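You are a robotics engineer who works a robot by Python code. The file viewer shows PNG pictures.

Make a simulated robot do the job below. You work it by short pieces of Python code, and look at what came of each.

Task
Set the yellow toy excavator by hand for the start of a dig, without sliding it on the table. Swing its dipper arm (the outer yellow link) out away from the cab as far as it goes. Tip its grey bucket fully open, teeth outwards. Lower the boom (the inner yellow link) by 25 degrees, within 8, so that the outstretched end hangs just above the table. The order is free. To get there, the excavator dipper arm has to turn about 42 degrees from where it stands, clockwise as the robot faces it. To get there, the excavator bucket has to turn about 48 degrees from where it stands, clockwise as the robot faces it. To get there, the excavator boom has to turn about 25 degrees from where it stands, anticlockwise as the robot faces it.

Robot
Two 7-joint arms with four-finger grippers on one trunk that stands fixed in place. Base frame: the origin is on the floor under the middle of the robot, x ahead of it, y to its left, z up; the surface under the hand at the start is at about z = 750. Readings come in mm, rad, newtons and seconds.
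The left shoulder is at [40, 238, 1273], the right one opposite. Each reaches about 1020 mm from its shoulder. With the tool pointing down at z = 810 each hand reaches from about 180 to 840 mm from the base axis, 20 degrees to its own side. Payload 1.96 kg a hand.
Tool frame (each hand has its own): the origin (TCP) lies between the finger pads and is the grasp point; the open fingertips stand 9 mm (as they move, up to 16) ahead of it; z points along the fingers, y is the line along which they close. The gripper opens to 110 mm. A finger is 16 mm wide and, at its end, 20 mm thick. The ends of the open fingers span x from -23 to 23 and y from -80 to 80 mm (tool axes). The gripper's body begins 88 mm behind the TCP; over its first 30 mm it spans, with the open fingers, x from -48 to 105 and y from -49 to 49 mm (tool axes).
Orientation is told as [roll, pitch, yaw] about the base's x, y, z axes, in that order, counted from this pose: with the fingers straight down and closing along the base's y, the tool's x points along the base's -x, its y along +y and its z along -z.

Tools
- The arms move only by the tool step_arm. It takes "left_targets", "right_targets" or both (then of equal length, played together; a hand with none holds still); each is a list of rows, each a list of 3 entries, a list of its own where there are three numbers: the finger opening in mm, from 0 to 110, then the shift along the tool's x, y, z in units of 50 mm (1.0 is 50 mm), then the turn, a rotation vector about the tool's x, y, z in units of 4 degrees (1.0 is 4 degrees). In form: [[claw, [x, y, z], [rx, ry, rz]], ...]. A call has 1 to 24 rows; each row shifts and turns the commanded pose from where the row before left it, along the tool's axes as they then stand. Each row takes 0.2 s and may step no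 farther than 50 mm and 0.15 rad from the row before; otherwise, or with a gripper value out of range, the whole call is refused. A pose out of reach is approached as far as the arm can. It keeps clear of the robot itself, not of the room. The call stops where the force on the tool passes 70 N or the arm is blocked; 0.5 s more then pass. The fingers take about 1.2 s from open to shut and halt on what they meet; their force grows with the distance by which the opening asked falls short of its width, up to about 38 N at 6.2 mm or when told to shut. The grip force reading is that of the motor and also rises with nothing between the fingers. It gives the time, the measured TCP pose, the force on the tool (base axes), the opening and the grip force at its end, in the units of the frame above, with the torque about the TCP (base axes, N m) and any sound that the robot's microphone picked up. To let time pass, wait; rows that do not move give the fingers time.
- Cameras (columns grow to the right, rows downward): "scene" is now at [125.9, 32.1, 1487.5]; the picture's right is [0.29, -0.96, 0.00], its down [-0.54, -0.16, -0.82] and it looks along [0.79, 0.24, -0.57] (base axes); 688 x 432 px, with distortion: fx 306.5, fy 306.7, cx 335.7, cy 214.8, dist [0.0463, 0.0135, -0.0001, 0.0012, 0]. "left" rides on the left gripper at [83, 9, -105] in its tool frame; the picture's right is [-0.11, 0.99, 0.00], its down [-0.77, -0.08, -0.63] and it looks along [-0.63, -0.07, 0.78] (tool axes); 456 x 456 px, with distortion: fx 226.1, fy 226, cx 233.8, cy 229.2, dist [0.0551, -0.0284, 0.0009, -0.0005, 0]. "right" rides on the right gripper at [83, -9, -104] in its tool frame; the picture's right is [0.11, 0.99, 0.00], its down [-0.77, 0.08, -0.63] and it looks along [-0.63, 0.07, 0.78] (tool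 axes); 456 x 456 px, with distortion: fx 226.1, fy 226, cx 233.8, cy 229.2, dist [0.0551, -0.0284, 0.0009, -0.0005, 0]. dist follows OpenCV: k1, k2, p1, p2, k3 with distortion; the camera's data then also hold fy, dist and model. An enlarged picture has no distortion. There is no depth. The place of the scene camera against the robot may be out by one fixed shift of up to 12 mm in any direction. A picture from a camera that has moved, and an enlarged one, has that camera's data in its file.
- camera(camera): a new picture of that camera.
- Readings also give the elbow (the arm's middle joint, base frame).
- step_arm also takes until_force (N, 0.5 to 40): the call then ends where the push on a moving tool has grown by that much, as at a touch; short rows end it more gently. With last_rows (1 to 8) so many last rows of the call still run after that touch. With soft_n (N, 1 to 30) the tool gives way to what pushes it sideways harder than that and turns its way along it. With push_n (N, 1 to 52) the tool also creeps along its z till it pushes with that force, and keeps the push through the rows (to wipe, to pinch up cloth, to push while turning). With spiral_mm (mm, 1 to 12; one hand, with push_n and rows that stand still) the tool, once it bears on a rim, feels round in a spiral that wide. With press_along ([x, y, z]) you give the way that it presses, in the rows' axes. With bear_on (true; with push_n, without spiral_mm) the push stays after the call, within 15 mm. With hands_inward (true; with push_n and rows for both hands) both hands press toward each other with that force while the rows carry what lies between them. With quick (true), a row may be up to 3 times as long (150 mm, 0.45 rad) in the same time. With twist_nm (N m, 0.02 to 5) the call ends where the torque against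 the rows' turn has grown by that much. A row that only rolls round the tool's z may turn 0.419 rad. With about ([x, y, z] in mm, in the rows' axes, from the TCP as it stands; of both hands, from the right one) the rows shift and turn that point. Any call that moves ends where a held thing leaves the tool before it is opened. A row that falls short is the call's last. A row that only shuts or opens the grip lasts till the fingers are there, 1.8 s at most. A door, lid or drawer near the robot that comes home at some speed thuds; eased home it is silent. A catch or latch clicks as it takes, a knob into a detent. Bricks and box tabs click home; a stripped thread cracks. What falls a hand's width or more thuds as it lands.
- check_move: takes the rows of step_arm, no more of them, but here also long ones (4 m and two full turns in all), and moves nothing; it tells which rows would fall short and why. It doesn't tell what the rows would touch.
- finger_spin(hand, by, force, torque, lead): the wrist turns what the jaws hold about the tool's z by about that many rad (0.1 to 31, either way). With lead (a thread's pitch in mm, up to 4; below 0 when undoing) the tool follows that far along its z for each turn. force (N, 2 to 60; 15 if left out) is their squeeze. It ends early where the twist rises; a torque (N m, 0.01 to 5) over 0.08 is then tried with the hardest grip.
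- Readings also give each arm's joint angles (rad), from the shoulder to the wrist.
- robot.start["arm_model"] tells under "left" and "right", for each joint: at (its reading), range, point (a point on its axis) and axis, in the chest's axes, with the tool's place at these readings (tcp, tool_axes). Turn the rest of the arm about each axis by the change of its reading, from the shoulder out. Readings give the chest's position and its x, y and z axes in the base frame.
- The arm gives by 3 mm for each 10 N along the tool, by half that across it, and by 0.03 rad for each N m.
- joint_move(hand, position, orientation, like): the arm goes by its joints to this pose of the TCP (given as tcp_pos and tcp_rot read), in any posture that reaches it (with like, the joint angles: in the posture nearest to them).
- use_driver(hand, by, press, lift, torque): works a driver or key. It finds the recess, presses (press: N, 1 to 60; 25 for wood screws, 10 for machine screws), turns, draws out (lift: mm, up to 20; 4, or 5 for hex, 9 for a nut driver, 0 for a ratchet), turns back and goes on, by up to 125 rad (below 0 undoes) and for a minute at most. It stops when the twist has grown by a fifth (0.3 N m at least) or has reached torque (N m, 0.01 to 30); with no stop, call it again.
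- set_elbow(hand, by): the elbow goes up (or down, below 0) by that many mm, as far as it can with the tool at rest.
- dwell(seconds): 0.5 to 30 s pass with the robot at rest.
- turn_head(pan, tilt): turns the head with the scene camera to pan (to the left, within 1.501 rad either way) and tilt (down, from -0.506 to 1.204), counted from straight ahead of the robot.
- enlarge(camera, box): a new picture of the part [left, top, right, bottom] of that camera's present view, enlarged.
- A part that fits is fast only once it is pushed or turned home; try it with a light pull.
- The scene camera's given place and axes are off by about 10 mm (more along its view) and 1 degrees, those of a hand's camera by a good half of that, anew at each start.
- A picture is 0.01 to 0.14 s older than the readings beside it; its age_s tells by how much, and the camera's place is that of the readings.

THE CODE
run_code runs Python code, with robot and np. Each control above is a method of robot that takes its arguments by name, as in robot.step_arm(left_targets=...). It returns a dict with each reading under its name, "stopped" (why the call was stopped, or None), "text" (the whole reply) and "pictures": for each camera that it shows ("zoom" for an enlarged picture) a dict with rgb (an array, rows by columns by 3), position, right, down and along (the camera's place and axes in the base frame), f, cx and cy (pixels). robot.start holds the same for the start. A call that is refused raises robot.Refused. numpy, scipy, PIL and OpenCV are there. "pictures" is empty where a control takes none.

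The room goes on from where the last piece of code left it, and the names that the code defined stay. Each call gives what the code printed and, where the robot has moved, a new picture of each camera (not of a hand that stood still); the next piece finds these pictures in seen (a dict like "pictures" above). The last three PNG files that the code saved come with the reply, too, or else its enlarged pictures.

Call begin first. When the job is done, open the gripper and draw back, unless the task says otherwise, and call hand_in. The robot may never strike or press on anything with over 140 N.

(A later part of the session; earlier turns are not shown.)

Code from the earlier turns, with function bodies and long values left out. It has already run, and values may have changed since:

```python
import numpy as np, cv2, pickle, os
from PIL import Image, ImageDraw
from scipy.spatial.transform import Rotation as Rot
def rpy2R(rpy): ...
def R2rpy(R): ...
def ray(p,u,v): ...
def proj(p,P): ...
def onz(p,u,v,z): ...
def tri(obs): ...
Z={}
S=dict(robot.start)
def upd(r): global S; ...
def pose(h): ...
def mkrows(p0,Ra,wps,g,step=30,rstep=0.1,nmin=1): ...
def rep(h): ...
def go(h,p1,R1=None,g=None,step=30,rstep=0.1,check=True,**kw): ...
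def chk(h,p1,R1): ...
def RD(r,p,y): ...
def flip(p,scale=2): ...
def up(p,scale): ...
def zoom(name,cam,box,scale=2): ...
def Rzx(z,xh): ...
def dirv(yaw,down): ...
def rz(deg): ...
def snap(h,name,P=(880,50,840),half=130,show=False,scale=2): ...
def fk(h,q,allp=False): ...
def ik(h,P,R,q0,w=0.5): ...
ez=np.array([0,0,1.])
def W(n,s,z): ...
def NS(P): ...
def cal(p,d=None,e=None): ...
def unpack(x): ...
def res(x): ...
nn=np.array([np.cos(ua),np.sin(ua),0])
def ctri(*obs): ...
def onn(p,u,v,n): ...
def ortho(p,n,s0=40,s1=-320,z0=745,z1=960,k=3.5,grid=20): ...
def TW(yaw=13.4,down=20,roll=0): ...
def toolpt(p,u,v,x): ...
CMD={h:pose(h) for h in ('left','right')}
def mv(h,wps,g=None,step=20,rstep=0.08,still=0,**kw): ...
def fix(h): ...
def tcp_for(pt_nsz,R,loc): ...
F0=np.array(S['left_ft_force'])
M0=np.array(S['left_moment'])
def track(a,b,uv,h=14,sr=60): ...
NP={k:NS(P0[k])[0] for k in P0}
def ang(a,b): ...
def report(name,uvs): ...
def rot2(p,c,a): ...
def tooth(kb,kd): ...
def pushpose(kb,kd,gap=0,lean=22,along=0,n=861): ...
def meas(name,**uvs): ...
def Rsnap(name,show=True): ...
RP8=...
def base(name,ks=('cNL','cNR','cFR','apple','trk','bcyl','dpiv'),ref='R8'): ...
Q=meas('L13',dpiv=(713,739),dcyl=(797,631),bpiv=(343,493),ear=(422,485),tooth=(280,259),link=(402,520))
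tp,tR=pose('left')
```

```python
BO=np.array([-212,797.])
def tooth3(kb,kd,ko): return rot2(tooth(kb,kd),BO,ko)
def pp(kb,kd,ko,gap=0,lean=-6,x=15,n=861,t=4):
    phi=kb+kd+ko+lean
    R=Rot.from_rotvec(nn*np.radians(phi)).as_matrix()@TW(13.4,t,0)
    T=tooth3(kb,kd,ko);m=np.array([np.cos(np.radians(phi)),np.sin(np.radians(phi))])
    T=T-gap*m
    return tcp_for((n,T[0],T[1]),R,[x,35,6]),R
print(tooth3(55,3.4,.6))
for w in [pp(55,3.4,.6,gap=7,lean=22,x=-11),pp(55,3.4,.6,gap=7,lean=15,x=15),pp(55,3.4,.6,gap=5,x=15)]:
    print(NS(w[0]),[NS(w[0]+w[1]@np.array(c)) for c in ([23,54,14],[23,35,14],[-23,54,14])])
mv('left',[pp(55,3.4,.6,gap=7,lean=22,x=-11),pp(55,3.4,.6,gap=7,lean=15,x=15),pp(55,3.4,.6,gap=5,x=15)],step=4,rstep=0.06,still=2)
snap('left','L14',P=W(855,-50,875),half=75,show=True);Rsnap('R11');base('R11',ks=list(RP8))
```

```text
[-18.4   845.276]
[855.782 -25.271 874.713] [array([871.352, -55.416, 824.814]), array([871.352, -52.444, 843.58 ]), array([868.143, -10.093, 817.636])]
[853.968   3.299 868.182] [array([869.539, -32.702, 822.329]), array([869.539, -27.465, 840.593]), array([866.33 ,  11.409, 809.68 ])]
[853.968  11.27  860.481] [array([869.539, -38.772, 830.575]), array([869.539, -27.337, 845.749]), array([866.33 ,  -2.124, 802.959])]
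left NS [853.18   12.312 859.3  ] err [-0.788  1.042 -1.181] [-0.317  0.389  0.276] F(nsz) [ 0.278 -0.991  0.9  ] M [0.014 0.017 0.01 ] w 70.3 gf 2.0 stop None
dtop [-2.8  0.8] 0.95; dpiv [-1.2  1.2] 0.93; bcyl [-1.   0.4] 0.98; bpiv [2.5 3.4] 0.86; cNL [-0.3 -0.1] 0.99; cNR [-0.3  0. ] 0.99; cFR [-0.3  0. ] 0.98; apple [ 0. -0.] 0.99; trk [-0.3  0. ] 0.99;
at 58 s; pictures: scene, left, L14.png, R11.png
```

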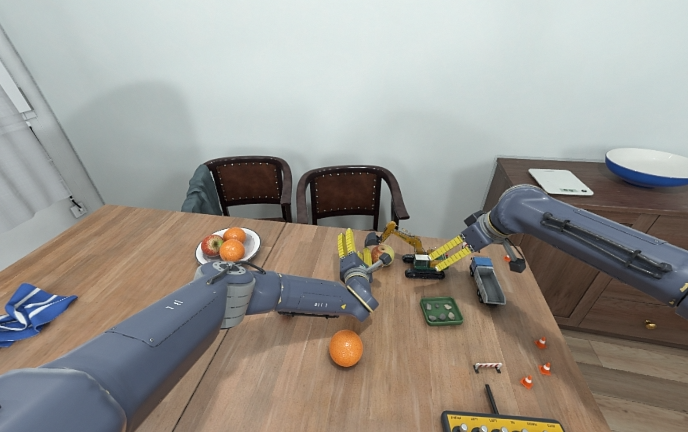

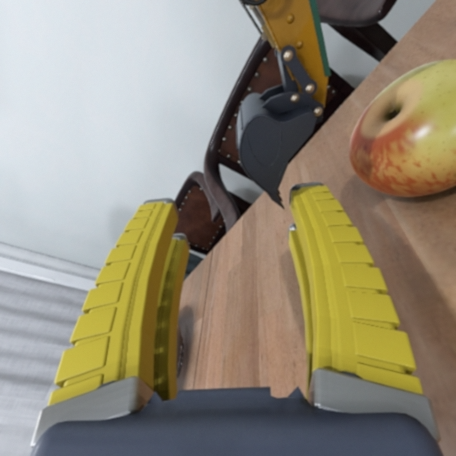

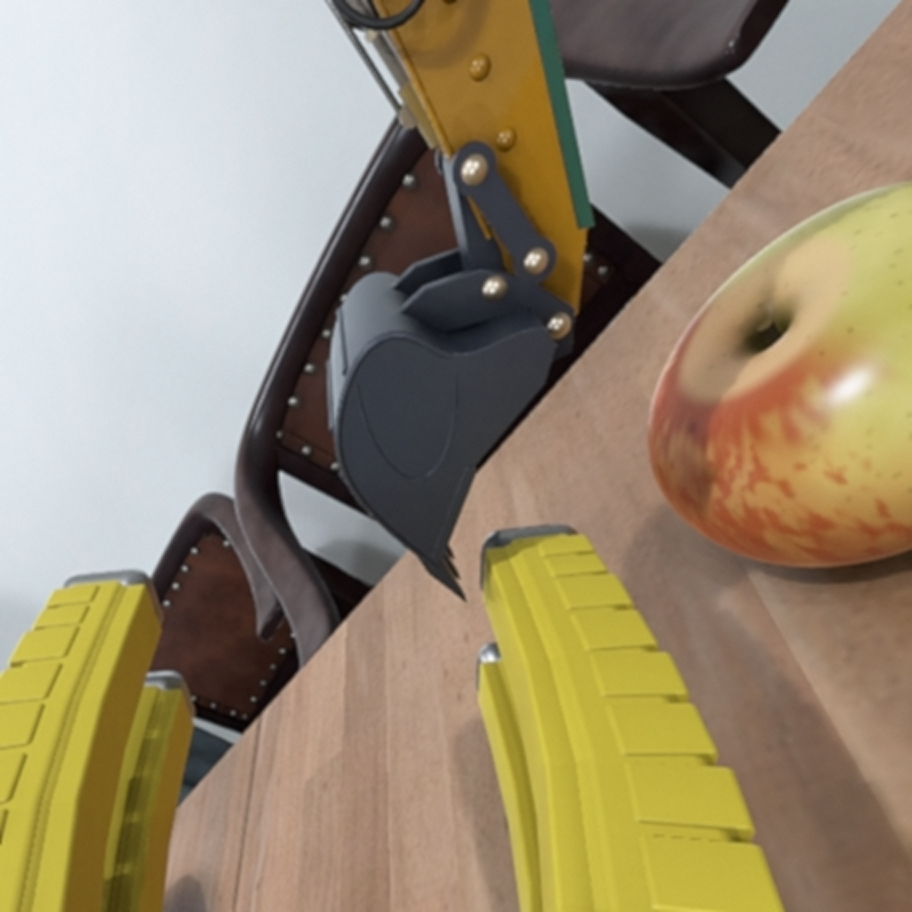

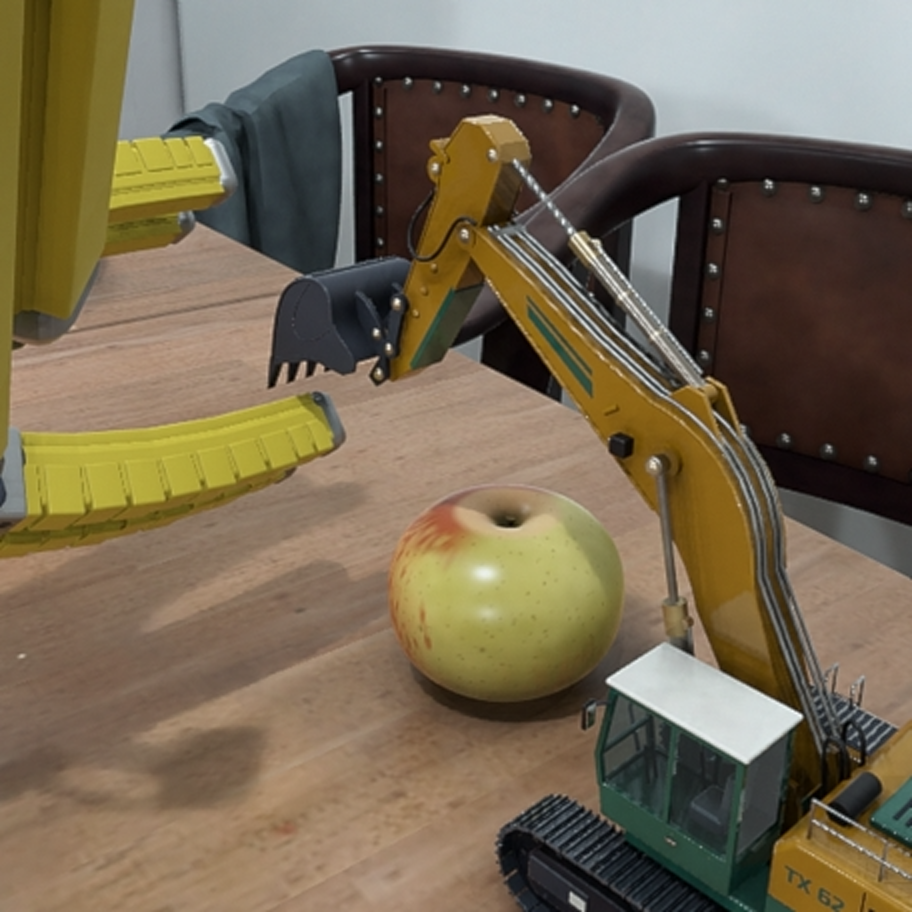

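```python
Q=meas('L14',bpiv=(558,325),ear=(493,288),tooth=(467,602),link=(535,260))
tp,tR=pose('left');print('tooth in tool',tR.T@(W(*Q['tooth'])-tp))
r=upd(robot.dwell(seconds=1));F0=np.array(S['left_ft_force']);M0=np.array(S['left_moment'])
mv('left',[pp(55,kd,.6,x=16) for kd in (3.4,6,9,12,15)],step=2,rstep=0.06,still=2)
r=upd(robot.dwell(seconds=1));print(NS(S['left_ft_force']-F0),NS(S['left_moment']-M0))
Rsnap('R12');snap('left','L15',P=W(855,-50,885),half=75,show=True)
base('R12')
```

```text
bpiv [859.848 -63.175 862.484] d [0.    3.09  3.911]
ear [859.825 -62.027 874.485] d [ 0.    -6.757 10.353]
tooth [852.356 -17.791 844.855] d [ 0.    39.419 33.916]
link [859.602 -67.882 871.73 ] d [0.    2.409 3.607]
  bpiv ear abs turn 57.7 len 12.1 / 12.3
  bpiv tooth abs turn 58.0 len 48.7 / 48.5
  ear tooth abs turn 58.3 len 53.2 / 53.2
tooth in tool [15.131 29.715 -1.915]
left NS [854.961  24.532 886.   ] err [ 1.062  2.21  -1.674] [-0.137  0.265  0.266] F(nsz) [-0.296  0.482 -0.2  ] M [0.077 0.023 0.02 ] w 70.3 gf 2.5 stop None
[ 0.908  1.223 -0.3  ] [ 0.093 -0.043  0.02 ]
cNL [-0.5  0.1] 0.99; cNR [-0.5  0.1] 1.0; cFR [-0.7  0.2] 0.95; apple [ 0.  -0.1] 0.91; trk [-0.6  0.3] 0.98; bcyl [-3.   1.5] 0.97; dpiv [-4.5  4. ] 0.96;
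at 64 s; pictures: scene, left, R12.png, L15.png
```

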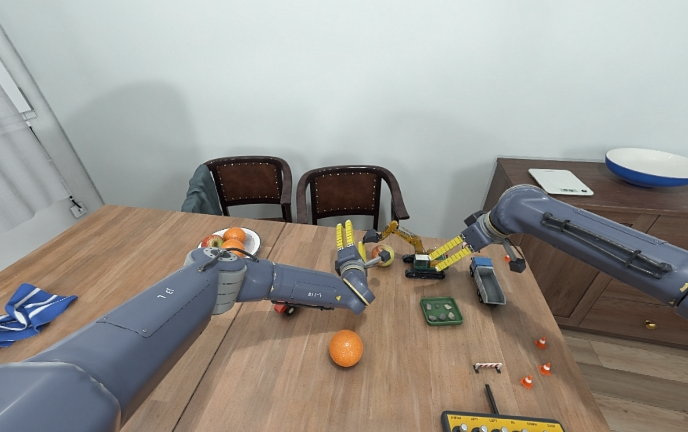

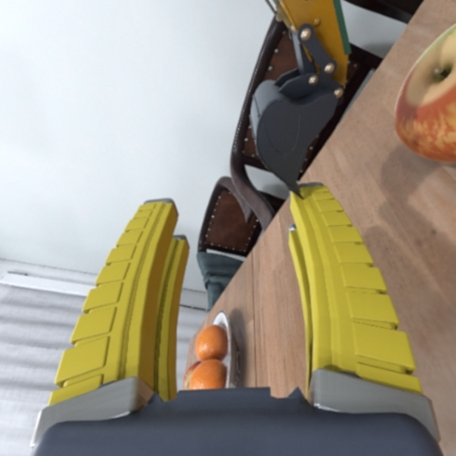

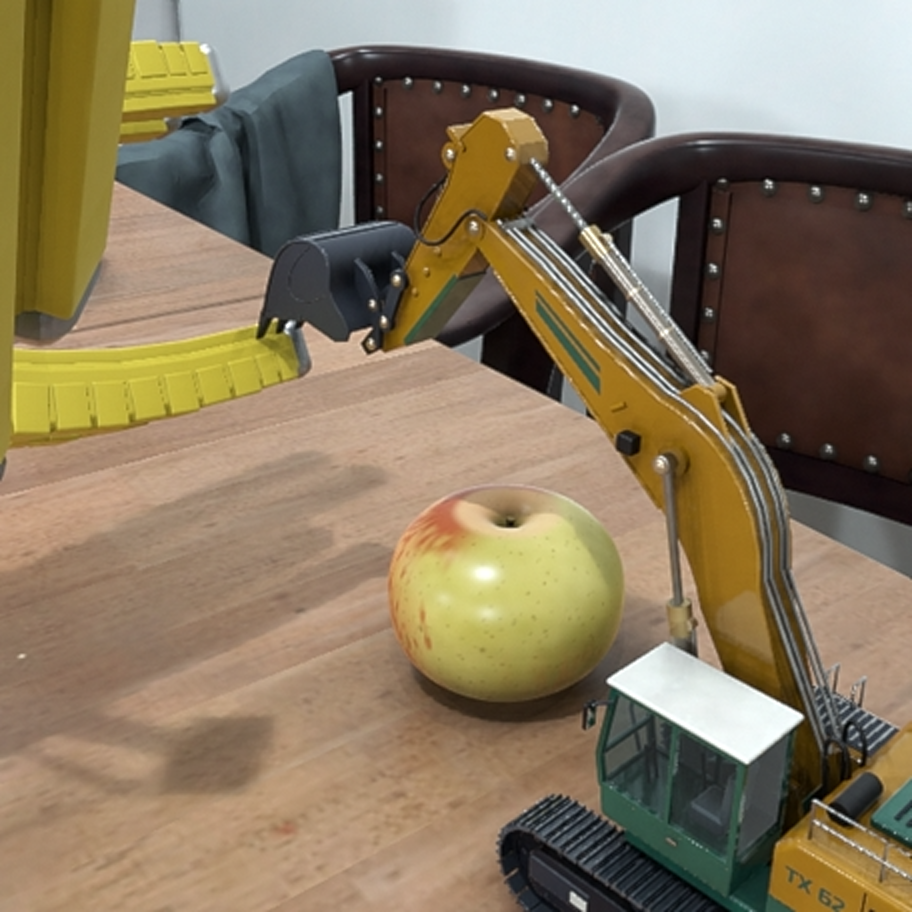

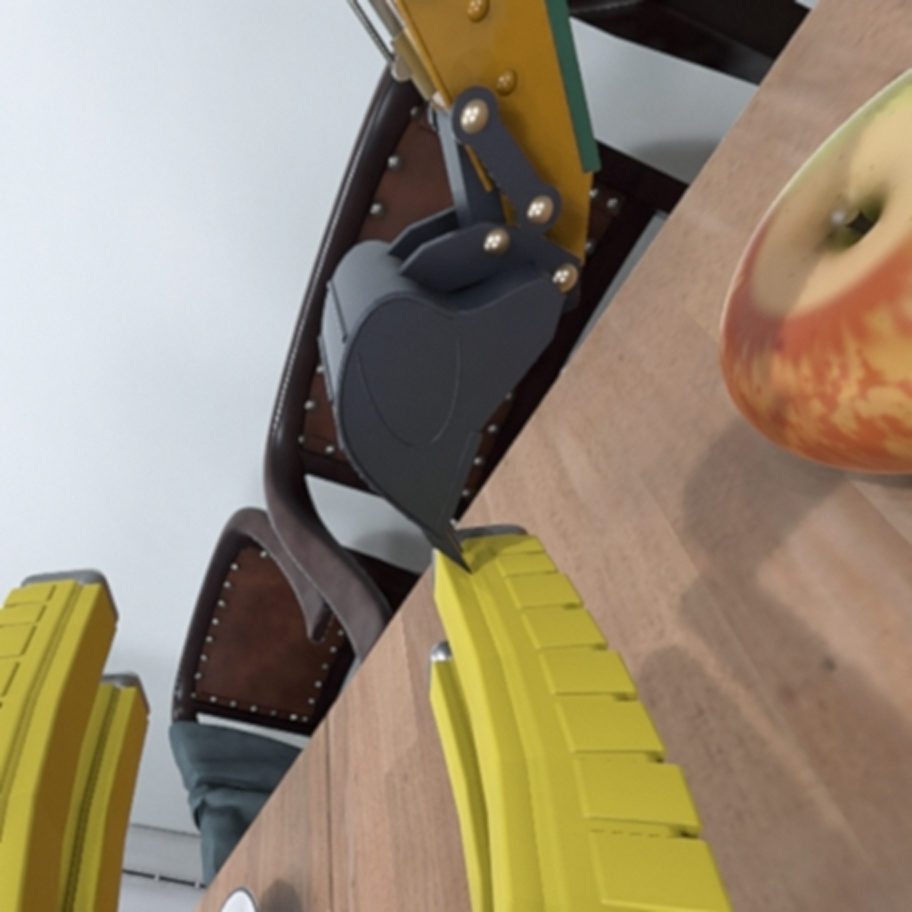

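```python
Q=meas('L15',bpiv=(565,277),ear=(496,241),tooth=(472,573),link=(540,209))
tp,tR=pose('left');print('tooth in tool',tR.T@(W(*Q['tooth'])-tp))
Q=meas('R12',dtop=(511,154),dpiv=(473,228),bcyl=(662,463),bpiv=(370,344),ear=(372,304),tooth=(258,339),cNL=(607,682),cNR=(744,764))
Q=meas('R8',dtop=(485,156),dpiv=(461,238),bcyl=(652,466),bpiv=(382,387),cNL=(605,682),cNR=(743,764))
```

```text
bpiv [859.848 -58.211 870.944] d [ 0.     8.054 12.37 ]
ear [859.825 -58.912 883.01 ] d [ 0.    -3.642 18.877]
tooth [852.356 -11.374 860.829] d [ 0.    45.837 49.891]
link [859.602 -64.132 879.375] d [-0.     6.158 11.252]
  bpiv ear abs turn 66.5 len 12.1 / 12.3
  bpiv tooth abs turn 67.1 len 47.9 / 48.5
  ear tooth abs turn 67.1 len 52.5 / 53.2
tooth in tool [21.28  38.133 -4.094]
dtop [ 862.554 -112.793  935.344] d [ 0.    -9.138  2.559]
dpiv [ 860.515 -101.997  914.432] d [ 0.    -4.739  4.179]
bcyl [ 855.927 -172.308  874.097] d [ 0.    -2.939  2.53 ]
bpiv [859.848 -60.505 870.632] d [ 0.     5.76  12.058]
ear [859.825 -61.569 883.238] d [ 0.    -6.299 19.106]
tooth [852.356 -14.376 860.804] d [ 0.    42.834 49.865]
cNL [ 833.618 -178.619  827.293] d [ 0.    -0.424  0.861]
cNR [ 833.55  -217.201  826.769] d [0.    0.69  0.107]
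  bcyl dpiv abs turn 1.6 len 81.1 / 81.8
  dpiv bpiv abs turn 12.5 len 60.3 / 60.3
  dtop bpiv abs turn 12.2 len 83.2 / 83.1
  bpiv ear abs turn 68.0 len 12.7 / 12.3
  bpiv tooth abs turn 67.2 len 47.2 / 48.5
  ear tooth abs turn 66.7 len 52.3 / 53.2
  cNR cNL abs turn 1.1 len 38.6 / 39.7
dtop [ 862.554 -103.585  933.255] d [0.   0.07 0.47]
dpiv [860.515 -97.558 910.807] d [ 0.    -0.301  0.554]
bcyl [ 855.927 -169.496  872.314] d [ 0.    -0.126  0.747]
bpiv [859.848 -65.912 858.768] d [0.    0.353 0.195]
cNL [ 833.618 -178.032  827.012] d [-0.     0.163  0.58 ]
cNR [ 833.55  -216.962  826.65 ] d [ 0.     0.929 -0.013]
  bcyl dpiv abs turn -0.1 len 81.6 / 81.8
  dpiv bpiv abs turn 0.4 len 60.9 / 60.3
  dtop bpiv abs turn 0.1 len 83.5 / 83.1
  cNR cNL abs turn 0.9 len 38.9 / 39.7
at 64 s; pictures: none, as the robot has not moved
```

```python
print(ctri(('L15',565,277),('R12',370,344)),ctri(('L15',472,573),('R12',258,339)))
print(ctri(('L12',547,420),('R9',379,386)),ctri(('L12',196,143),('R9',461,238)))
def RR(yaw,down): return Rzx(dirv(yaw,down),-ez)   # camera under the hand
q=np.array(S['right_joint angles'])
for (n,s_,z,yaw,dn) in [(800,-150,1000,38,25),(858,-108,975,36,22),(858,-85,945,35,22),(858,-62,905,33,22)]:
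    q,e=ik('right',W(n,s_,z),RR(yaw,dn),q,2);pts=fk('right',q,True)[2];print(q,round(e,1),NS(pts[5]),pts[3])
```

```text
(array([861.899, -58.063, 869.723]), array([0.266, 0.266])) (array([855.611,  -9.528, 858.782]), array([0.109, 0.109]))
(array([858.531, -66.034, 859.685]), array([0.247, 0.247])) (array([861.294, -96.628, 910.535]), array([0.116, 0.116]))
[ 0.99   0.279 -1.026  1.374  0.83  -0.773  0.541] 0.0 [ 612.236 -236.074 1096.3  ] [ 411.256 -331.907 1048.432]
[ 1.018  0.1   -1.037  1.06   0.716 -0.566  0.462] 0.0 [ 662.923 -189.273 1060.343] [ 425.502 -253.391 1053.223]
[ 0.974  0.037 -1.01   0.995  0.605 -0.529  0.483] 0.0 [ 661.546 -162.861 1030.338] [ 416.052 -225.657 1037.063]
[ 0.919 -0.048 -0.958  0.887  0.44  -0.465  0.512] 0.0 [ 658.948 -132.959  990.342] [ 401.371 -188.862 1019.362]
at 64 s; pictures: none, as the robot has not moved
```

```python
mv('left',[pp(55,10.2,2,gap=4,lean=0,x=13,n=863)],step=2,rstep=0.04,still=1)
CMD['right']=pose('right')
mv('right',[(W(770,-200,1000),RR(40,35))],g=5,step=20,rstep=0.08,still=4)
mv('right',[(W(815,-130,990),RR(36,22))],step=15,rstep=0.06,still=2)
fix('right');print(S['right_joint angles'])
snap('right','R13',P=W(860,-100,935),half=90,show=True)
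zoom('g4','scene',[340,190,460,290],1.4)
```

```text
left NS [856.141  12.224 883.8  ] err [ 0.033  1.253 -0.024] [-0.187  0.188  0.337] F(nsz) [-0.009  0.825  0.3  ] M [0.041 0.    0.04 ] w 70.3 gf 2.4 stop None
right NS [ 771.719 -200.606 1002.   ] err [ 1.719 -0.606  2.   ] [ 0.225 -0.116 -0.038] F(nsz) [-0.38  -0.732  0.3  ] M [-0.005 -0.019  0.   ] w 6.9 gf 5.8 stop None
right NS [ 816.209 -129.069  993.1  ] err [1.209 0.931 3.1  ] [ 0.022 -0.067 -0.014] F(nsz) [-0.588  0.551  1.1  ] M [-0.007  0.012  0.04 ] w 6.9 gf 5.0 stop None
right NS [ 815.389 -131.649  989.1  ] err [ 0.389 -1.649 -0.9  ] [ 0.022 -0.067 -0.014] F(nsz) [-0.866 -0.616  0.1  ] M [-0.007  0.012  0.   ] w 6.9 gf 5.3 stop None
[1.014, 0.243, -1.119, 1.307, 0.642, -0.658, 0.703]
at 71 s; pictures: scene, right, left, R13.png, g4.png
```

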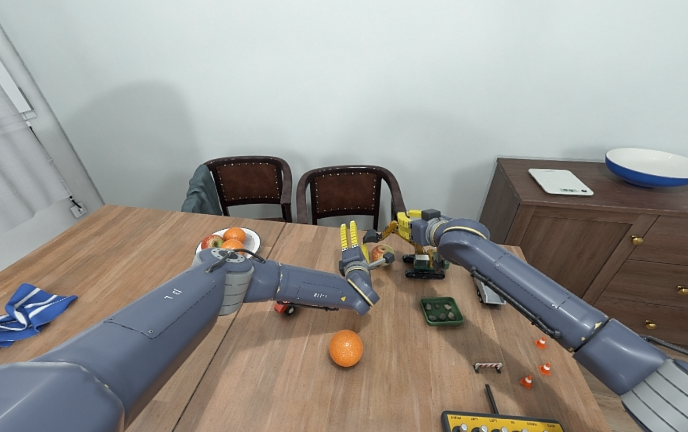

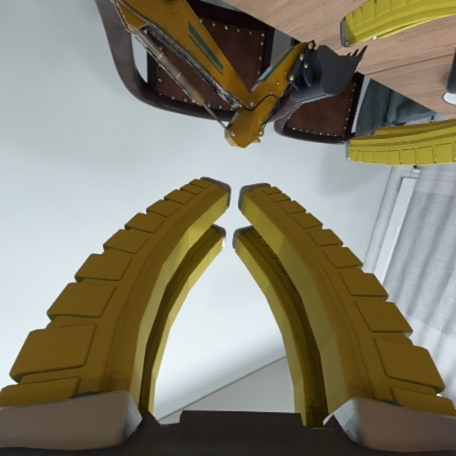

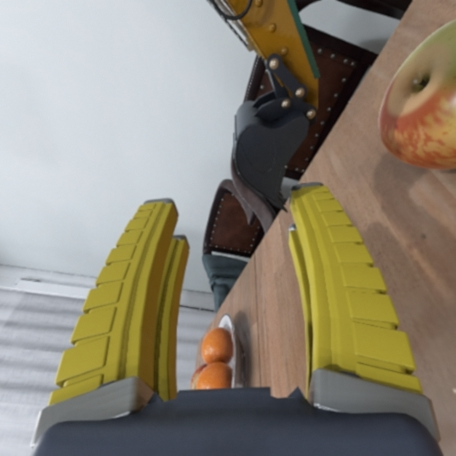

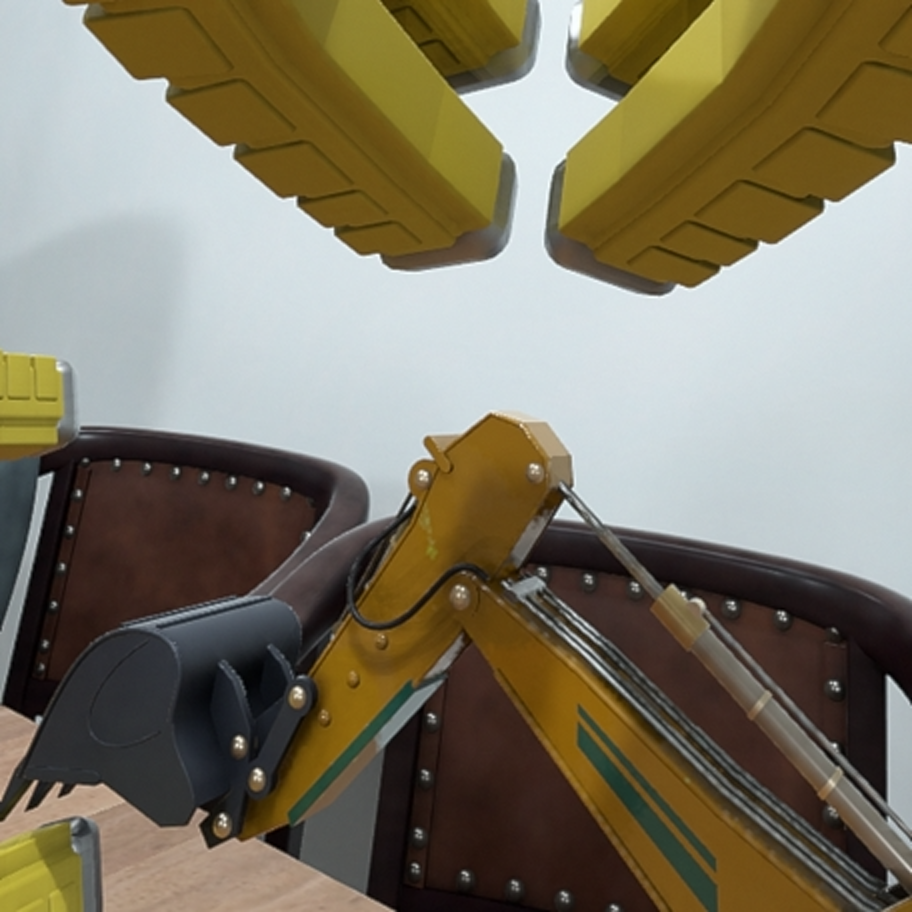

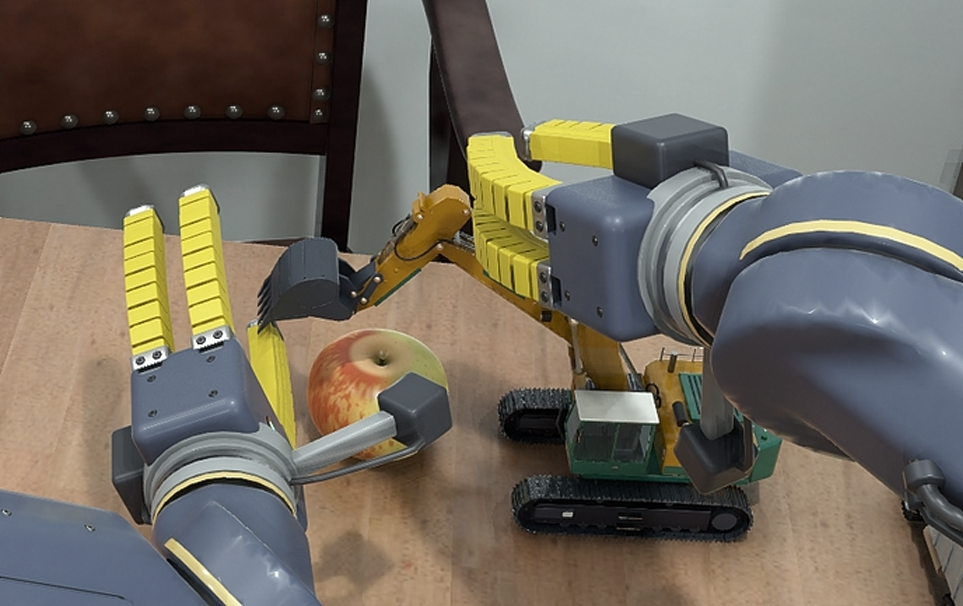

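```python
p=cal(Z['R13'])
Q=meas('R13',dtop=(534,473),dpiv=(460,597),bpiv=(221,826),dcyl=(421,478),ear=(239,745))
HP=[(452,441),(493,414),(523,425),(548,462),(550,490),(428,438),(410,478)]
HL=np.array([onn(p,*uv,864)[1:] for uv in HP]);print(HL)
dp=Q['dpiv'][1:]
for a in (0,10,20,30,35,40):
    h=np.array([rot2(x,dp,a) for x in HL])-dp;print(a,'body',h[:5][h[:5,1].argmax()],'bracket',h[5:][h[5:,1].argmax()])
for n,(u,v) in dict(Ltip_in=(503,255),Ltip_out=(388,266),Rtip_in=(550,258),Rtip_out=(668,294)).items(): print(n,toolpt(Z['R13'],u,v,23))
```

```text
dtop [ 862.554 -113.672  935.071] d [ -0.    -10.017   2.286]
dpiv [ 860.515 -103.308  914.418] d [-0.    -6.05   4.165]
bpiv [859.848 -62.462 871.299] d [ 0.     3.803 12.726]
dcyl [862.337 -91.743 931.136] d [ 0.    -8.834  7.039]
ear [859.825 -63.41  883.601] d [ 0.    -8.14  19.469]
  dpiv bpiv abs turn 12.5 len 59.4 / 60.3
  dtop bpiv abs turn 12.0 len 81.8 / 83.1
  dcyl bpiv abs turn 11.8 len 66.6 / 67.6
  bpiv ear abs turn 67.6 len 12.3 / 12.3
[[ -96.206  937.899]
 [-103.876  943.427]
 [-110.001  942.323]
 [-115.432  937.001]
 [-116.286  932.679]
 [ -91.133  937.759]
 [ -88.441  930.566]]
0 body [-0.568 29.008] bracket [12.175 23.341]
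10 body [-5.596 28.469] bracket [ 7.937 25.101]
20 body [-10.455  27.065] bracket [ 3.458 26.098]
30 body [-14.996  24.838] bracket [-1.127 26.302]
35 body [-17.104  23.437] bracket [-3.415 26.103]
40 body [-9.653 22.553] bracket [-5.677 25.706]
Ltip_in [23.     3.134  5.879]
Ltip_out [23.    18.629 12.175]
Rtip_in [23.    -2.788  5.411]
Rtip_out [ 23.    -18.115  11.882]
at 71 s; pictures: none, as the robot has not moved
```

```python
Rs=RR(38,6)
print(chk('right',W(875,-124,969),Rs))
mv('right',[(W(825,-145,985),Rs)],g=0,step=10,rstep=0.05,still=3)
mv('right',[(W(875,-124,979),Rs)],step=8,still=2)
print(S['right_joint angles'])
snap('right','R14',P=W(860,-90,920),half=100,show=True)
zoom('g5','scene',[340,190,460,290],1.4)
```

```text
every row is in reach
right NS [ 825.384 -147.085  982.9  ] err [ 0.384 -2.085 -2.1  ] [-0.014  0.067 -0.186] F(nsz) [-0.264 -0.245 -0.4  ] M [0.022 0.005 0.   ] w 0.1 gf 28.4 stop None
right NS [ 874.365 -126.167  979.3  ] err [-0.635 -2.167  0.3  ] [ 0.069  0.058 -0.075] F(nsz) [-0.338 -0.125 -0.1  ] M [0.014 0.017 0.03 ] w 0.1 gf 28.3 stop None
[0.997, 0.106, -1.089, 0.911, 0.367, -0.052, 0.546]
at 74 s; pictures: scene, right, R14.png, g5.png
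```

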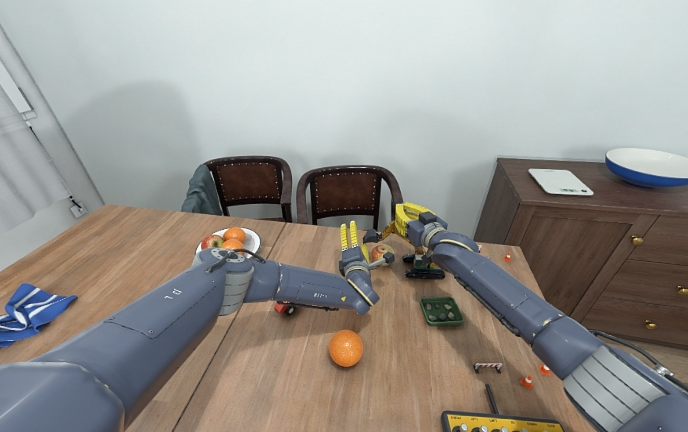

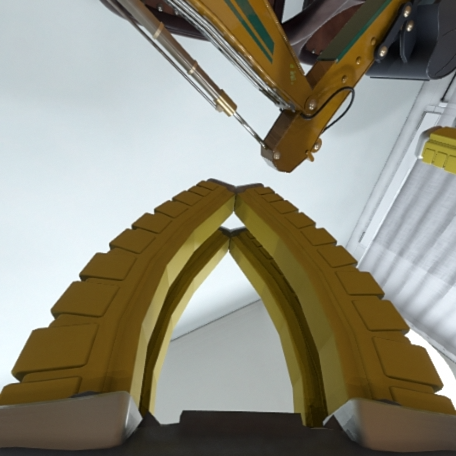

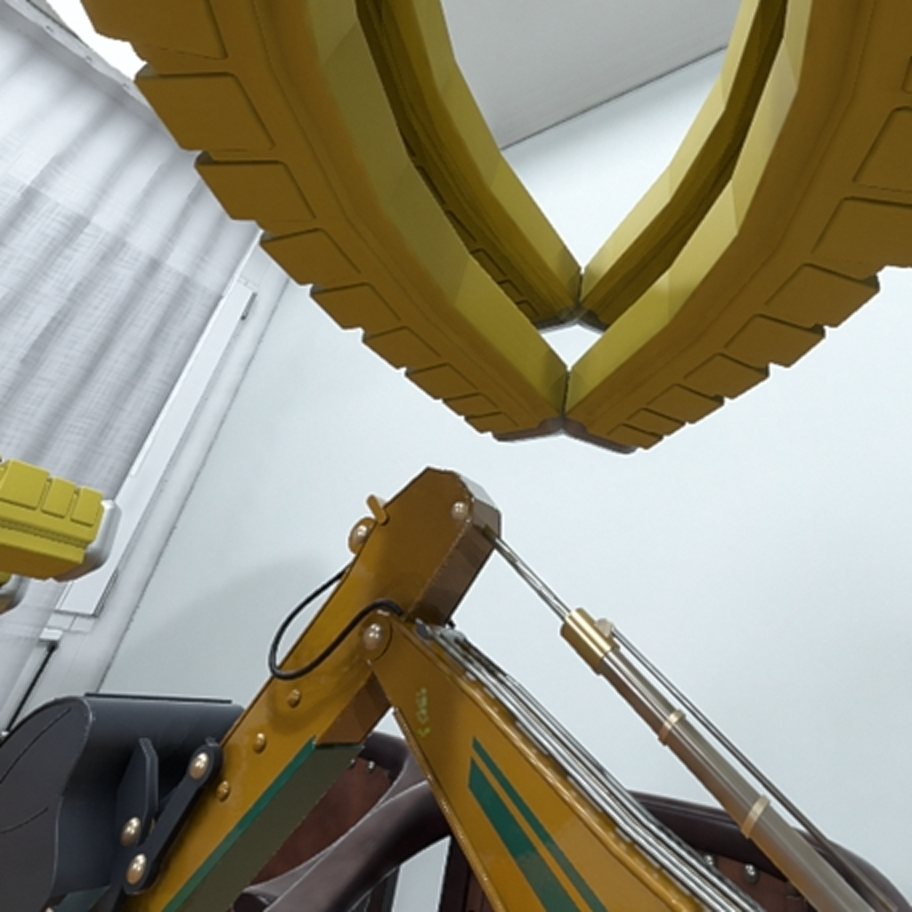

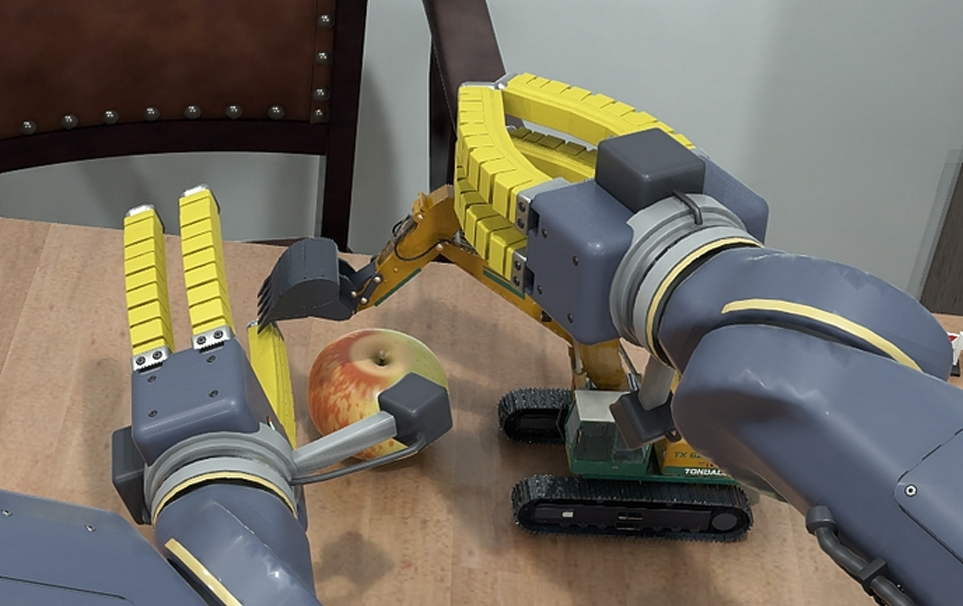

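```python
mv('right',[(W(875,-118,977),Rs),(W(875,-118,969.5),Rs)],step=2.5,still=3)
print(S['right_joint angles'])
def RS2(name,show=True,box=(190,0,456,266)):
    p=robot.enlarge(camera='right',box=list(box))['pictures']['zoom']
    pu=flip(p,2);pu['hand']='right';pu['tp'],pu['tR']=pose('right');Z[name]=pu
    if show: Image.fromarray(pu['rgb']).save(name+'.png')
RS2('R15')
def SS(name,show=True):
    q=zoom(name,'scene',[340,205,460,290],1.6);q['hand']='scene';q['tp']=np.array(q['position']);q['tR']=np.eye(3)
    if not show: os.remove(name+'.png')
SS('g6')
```

```text
right NS [ 875.297 -118.371  968.3  ] err [ 0.297 -0.371 -1.2  ] [-0.02   0.135 -0.131] F(nsz) [ 0.899 -0.111  0.   ] M [ 0.012  0.007 -0.02 ] w 0.1 gf 28.2 stop None
[0.986, 0.084, -1.082, 0.88, 0.351, -0.031, 0.531]
at 76 s; pictures: scene, right, R15.png, g6.png
```

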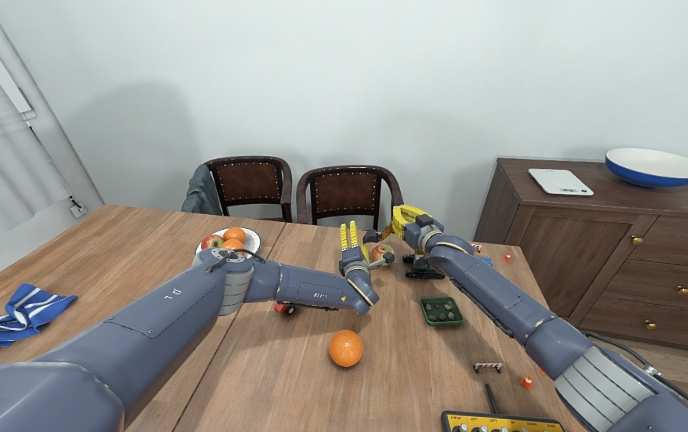

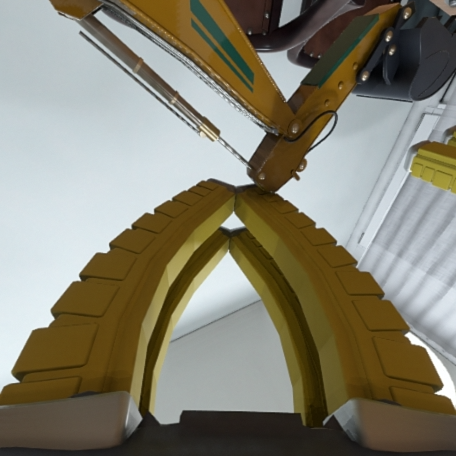

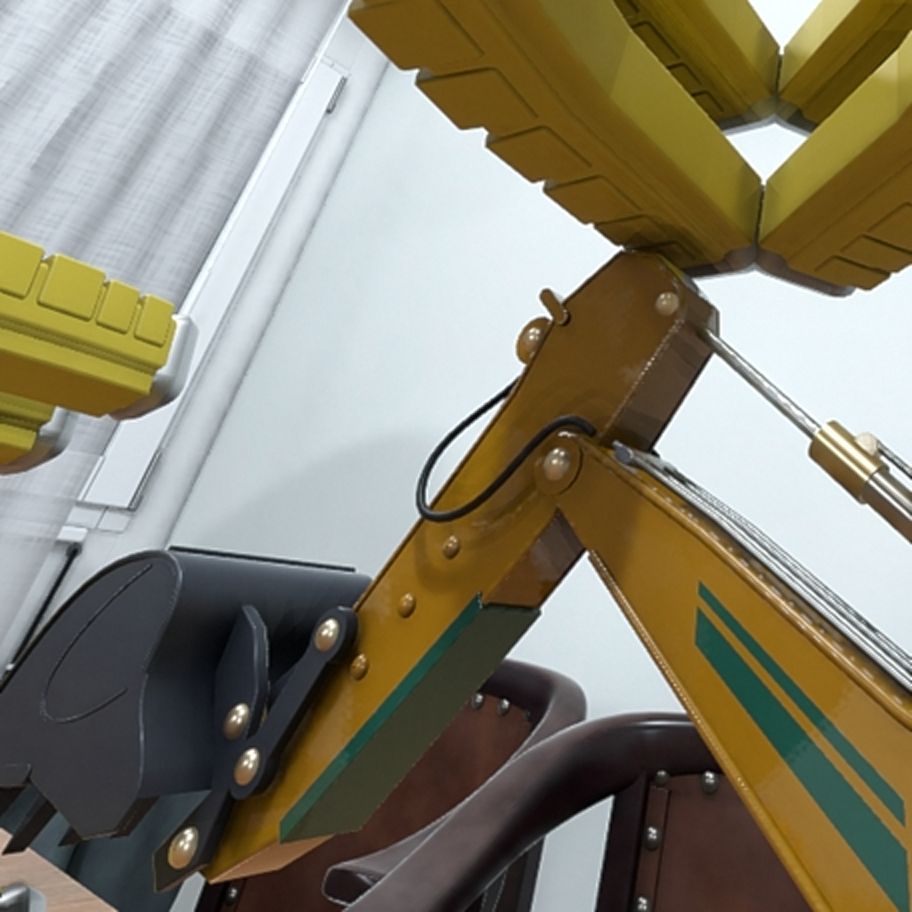

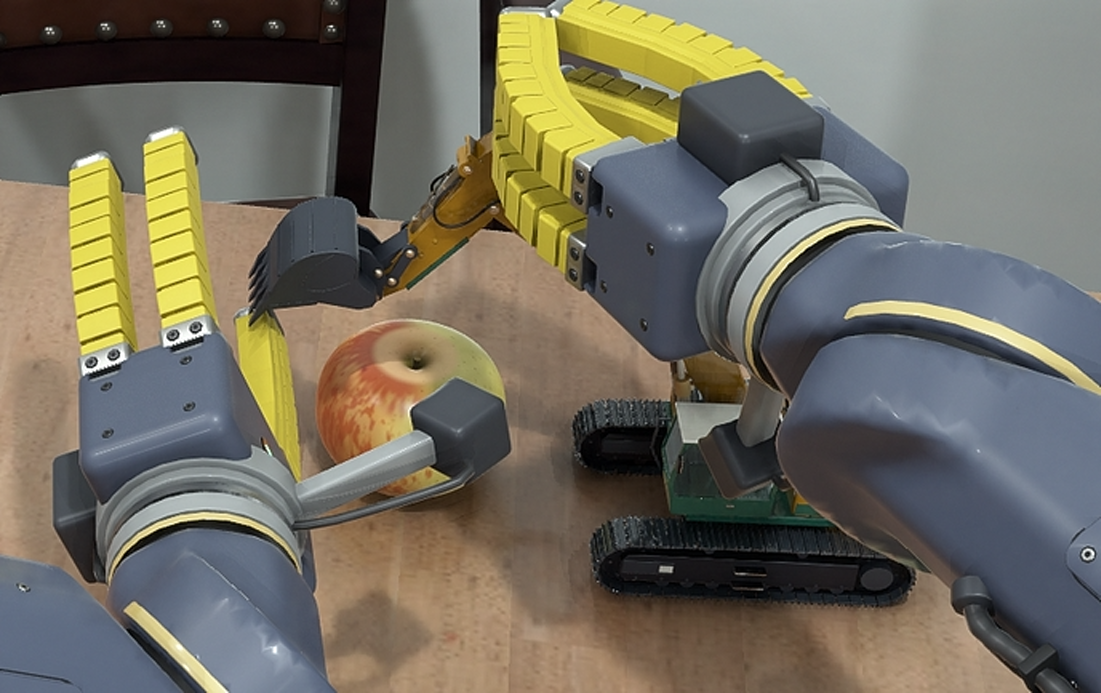

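```python
NP.update(dpiv=861.7,bpiv=862,ear=862,link=861.8,tooth=855.3,dtop=863.8,dcyl=863.7)
kof=lambda kd: float(np.interp(kd,[10,20,30,40,46],[2.2,2.6,3.3,4.0,4.2]))
def pq(kd,gap=0,x=12,lean=0,n=863): return pp(55,kd,kof(kd),gap=gap,lean=lean,x=x,n=n)
r=upd(robot.dwell(seconds=1));F0=np.array(S['left_ft_force']);FR0=np.array(S['right_ft_force'])
mv('left',[pq(kd) for kd in (10.2,14,18,22,26)],step=2,rstep=0.06,still=2)
r=upd(robot.dwell(seconds=1));print(NS(S['left_ft_force']-F0),NS(S['right_ft_force']-FR0))
RS2('R16');SS('g7');snap('left','L16',P=W(855,-45,900),half=75,show=True)
```

```text
left NS [856.993  14.077 921.2  ] err [ 0.816  1.802 -2.44 ] [-0.324  0.285  0.198] F(nsz) [-0.574  1.473 -0.9  ] M [ 0.068 -0.016  0.   ] w 70.7 gf 3.2 stop None
[-0.046  1.964 -0.5  ] [-1.302 -0.718 -0.3  ]
at 84 s; pictures: scene, left, R16.png, g7.png, L16.png
```

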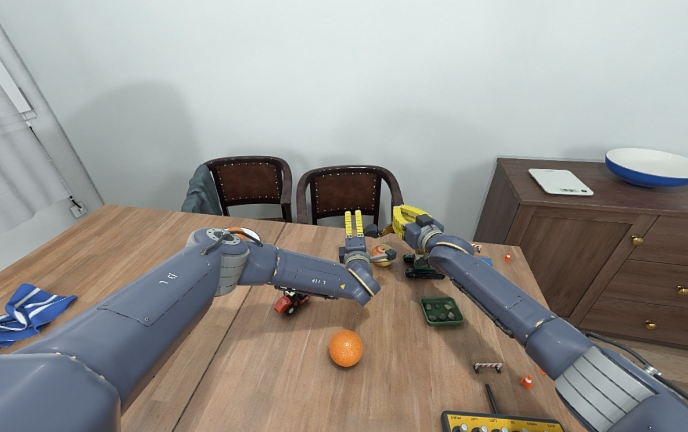

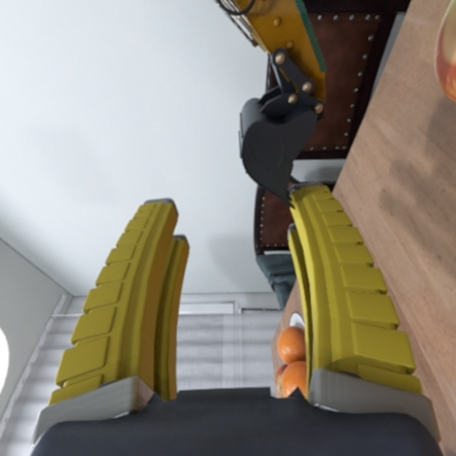

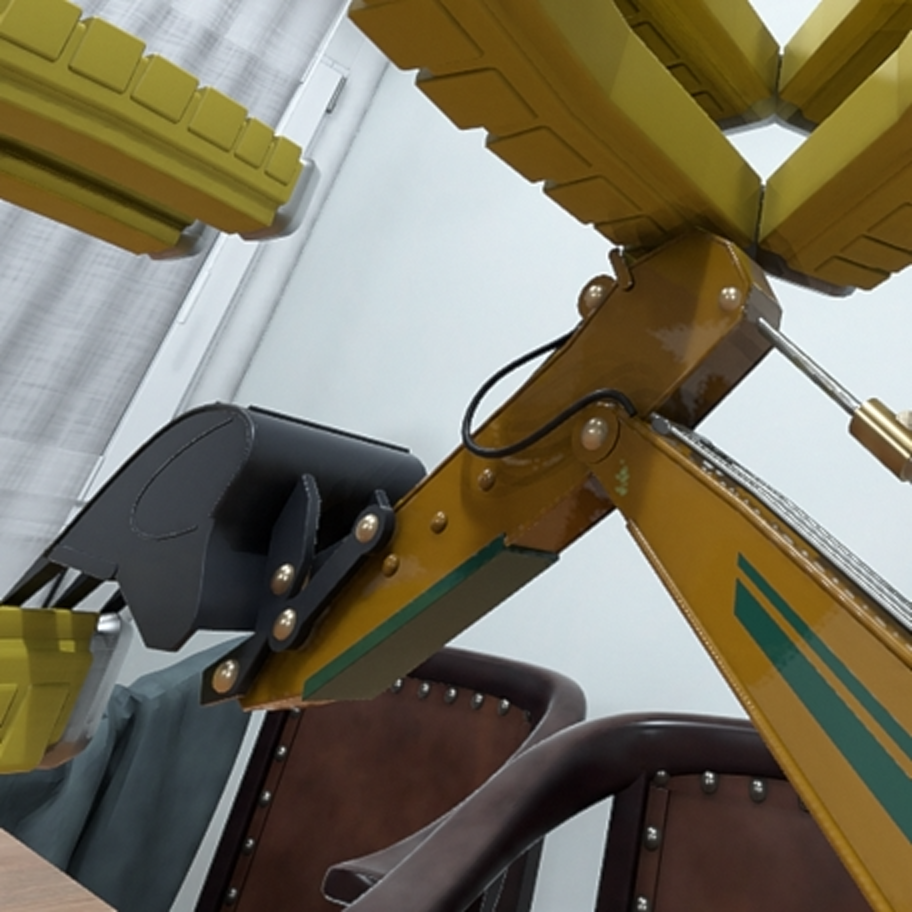

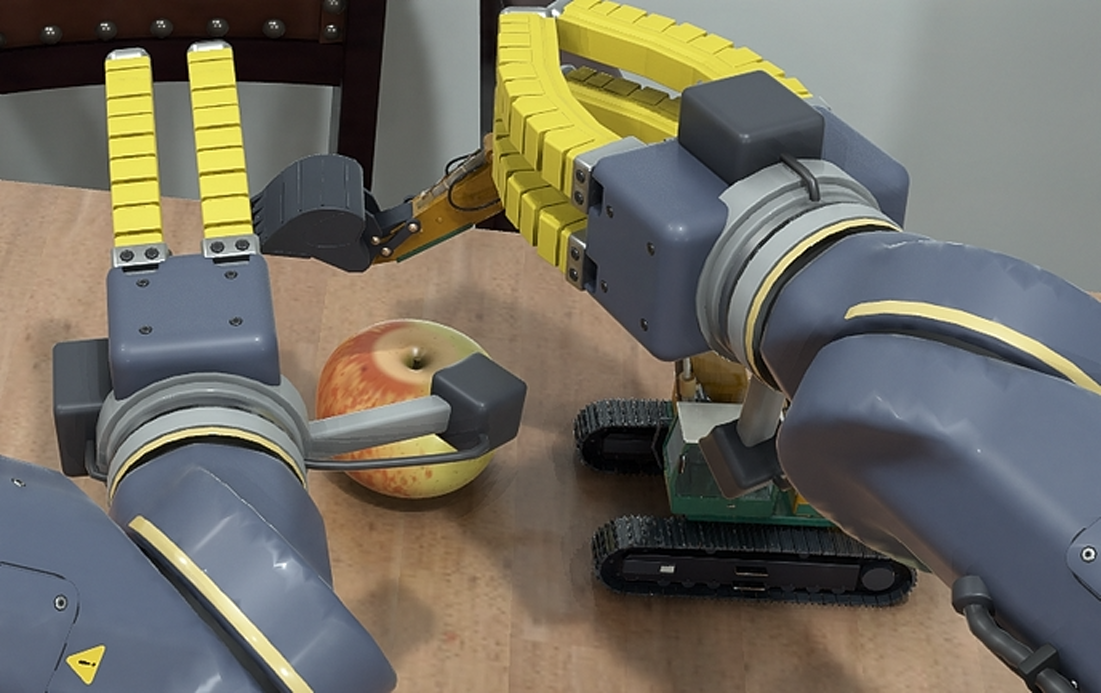

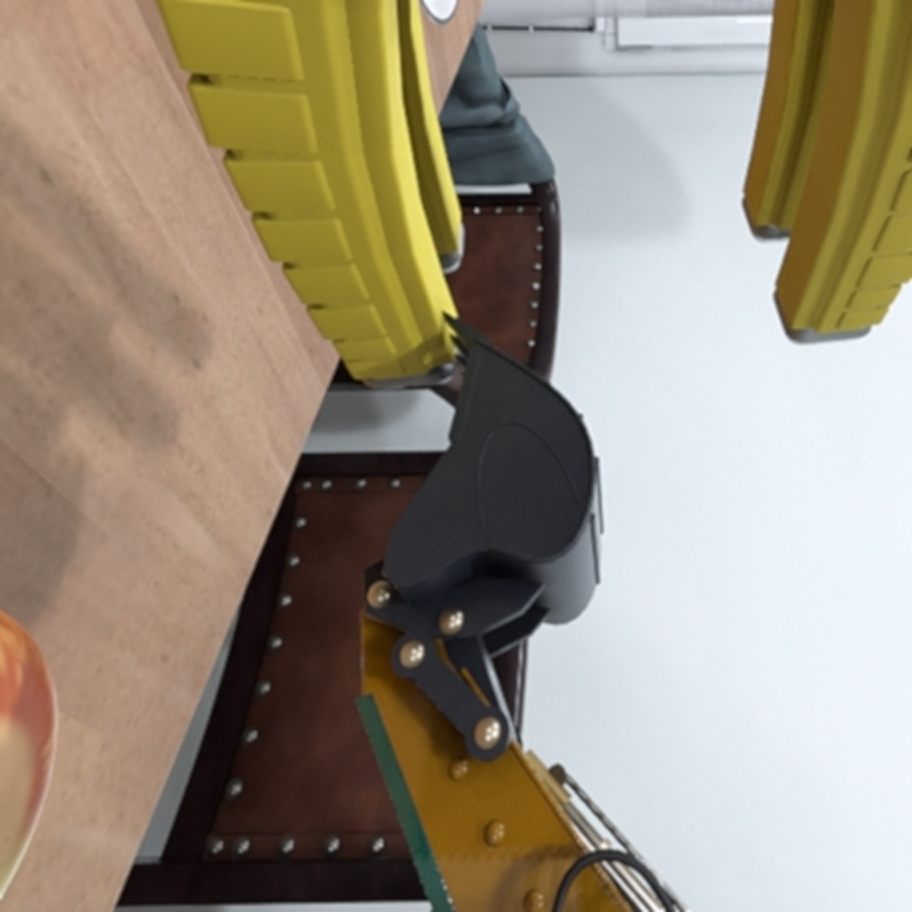

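```python
Q=meas('L16',bpiv=(379,596),ear=(451,621),tooth=(443,312),link=(412,655))
tp,tR=pose('left');print('tooth in tool',tR.T@(W(*Q['tooth'])-tp))
meas('R15',dtop=(666,304),dpiv=(557,463),bpiv=(182,848),ear=(236,721))
meas('R16',dtop=(730,297),dpiv=(594,432),bpiv=(225,677),ear=(282,578))
print(ctri(('L16',379,596),('R16',225,677)),ctri(('L16',451,621),('R16',282,578)))
def sbase(name,ref='g6'):
    for k,uv in dict(white=(667,568),sprk=(876,579),fartrk=(595,440),apple=(417,360),edge=(150,205)).items():
        u2,c=track(Z[ref],Z[name],uv,h=14,sr=20);print(k,np.round(u2-uv,1),round(float(c),2),end='; ')
    print('(2.6 px/mm)')
sbase('g7')
```

```text
bpiv [862.    -54.162 886.323] d [ 2.152 12.103 27.75 ]
ear [862.    -57.689 897.889] d [ 2.175 -2.419 33.757]
tooth [855.3    -4.749 888.852] d [ 2.944 52.462 77.913]
link [861.8   -62.056 893.037] d [ 2.198  8.235 24.914]
  bpiv ear abs turn 80.1 len 12.1 / 12.3
  bpiv tooth abs turn 82.2 len 49.5 / 48.5
  ear tooth abs turn 82.4 len 53.7 / 53.2
tooth in tool [15.042 34.309 -2.613]
dtop [ 863.8   -111.518  935.201] d [ 1.246 -7.864  2.416]
dpiv [ 861.7   -100.773  913.835] d [ 1.185 -3.516  3.582]
bpiv [862.    -57.275 869.184] d [ 2.152  8.99  10.611]
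ear [862.    -58.256 881.552] d [ 2.175 -2.986 17.42 ]
  dpiv bpiv abs turn 13.3 len 62.3 / 60.3
  dtop bpiv abs turn 12.7 len 85.4 / 83.1
  bpiv ear abs turn 67.7 len 12.4 / 12.3
dtop [ 863.8   -121.771  935.593] d [  1.246 -18.117   2.808]
dpiv [ 861.7   -105.765  917.672] d [ 1.185 -8.507  7.419]
bpiv [862.    -52.978 885.527] d [ 2.152 13.287 26.954]
ear [862.    -56.714 897.382] d [ 2.175 -1.444 33.249]
  dpiv bpiv abs turn 27.7 len 61.8 / 60.3
  dtop bpiv abs turn 27.2 len 85.1 / 83.1
  bpiv ear abs turn 80.7 len 12.4 / 12.3
(array([861.308, -54.246, 886.09 ]), array([0.449, 0.449])) (array([861.358, -57.768, 897.713]), array([0.323, 0.323]))
white [ 1.3 -0.1] 0.98; sprk [1.4 0.1] 0.99; fartrk [ 2.9 -1.1] 0.9; apple [0.2 0.4] 0.84; edge [-14.4  13.8] 0.36; (2.6 px/mm)
at 84 s; pictures: none, as the robot has not moved
```

```python
kof=lambda kd: float(np.interp(kd,[23,30,40,46,55],[4.0,4.5,5.2,5.4,5.4]))
mv('right',[(W(875,-124,969.5),Rs)],step=2,still=1)
mv('left',[pq(kd,x=13,lean=l) for kd,l in ((25,0),(28,-1),(32,-2),(36,-3),(40,-4))],step=2,rstep=0.06,still=2)
r=upd(robot.dwell(seconds=1));print(NS(S['left_ft_force']-F0),NS(S['right_ft_force']-FR0))
RS2('R17');SS('g8');snap('left','L17',P=W(855,-45,915),half=75,show=True);sbase('g8');print(S['left_joint angles'],S['right_joint angles'])
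```

```text
right NS [ 875.384 -126.204  969.   ] err [ 0.384 -2.204 -0.5  ] [0.16  0.055 0.093] F(nsz) [-0.315 -0.028  2.5  ] M [ 0.007 -0.012  0.02 ] w 0.1 gf 28.0 stop None
left NS [857.65    5.183 958.7  ] err [ 1.542  0.665 -0.576] [-0.202  0.078  0.135] F(nsz) [ 0.477  0.709 -0.5  ] M [ 0.066 -0.026  0.   ] w 70.7 gf 2.5 stop None
[ 0.806  1.658 -0.4  ] [-0.51   0.019  2.3  ]
white [9.1 0. ] 0.99; sprk [9.3 0.4] 0.97; fartrk [12.1 -1. ] 0.74; apple [-8.9 -2.1] 0.08; edge [20 12] 0.57; (2.6 px/mm)
[1.258, 0.382, -1.923, 1.319, 0.187, -1.651, -2.22] [0.993, 0.094, -1.094, 0.874, 0.358, -0.021, 0.536]
at 90 s; pictures: scene, right, left, R17.png, g8.png, L17.png
```

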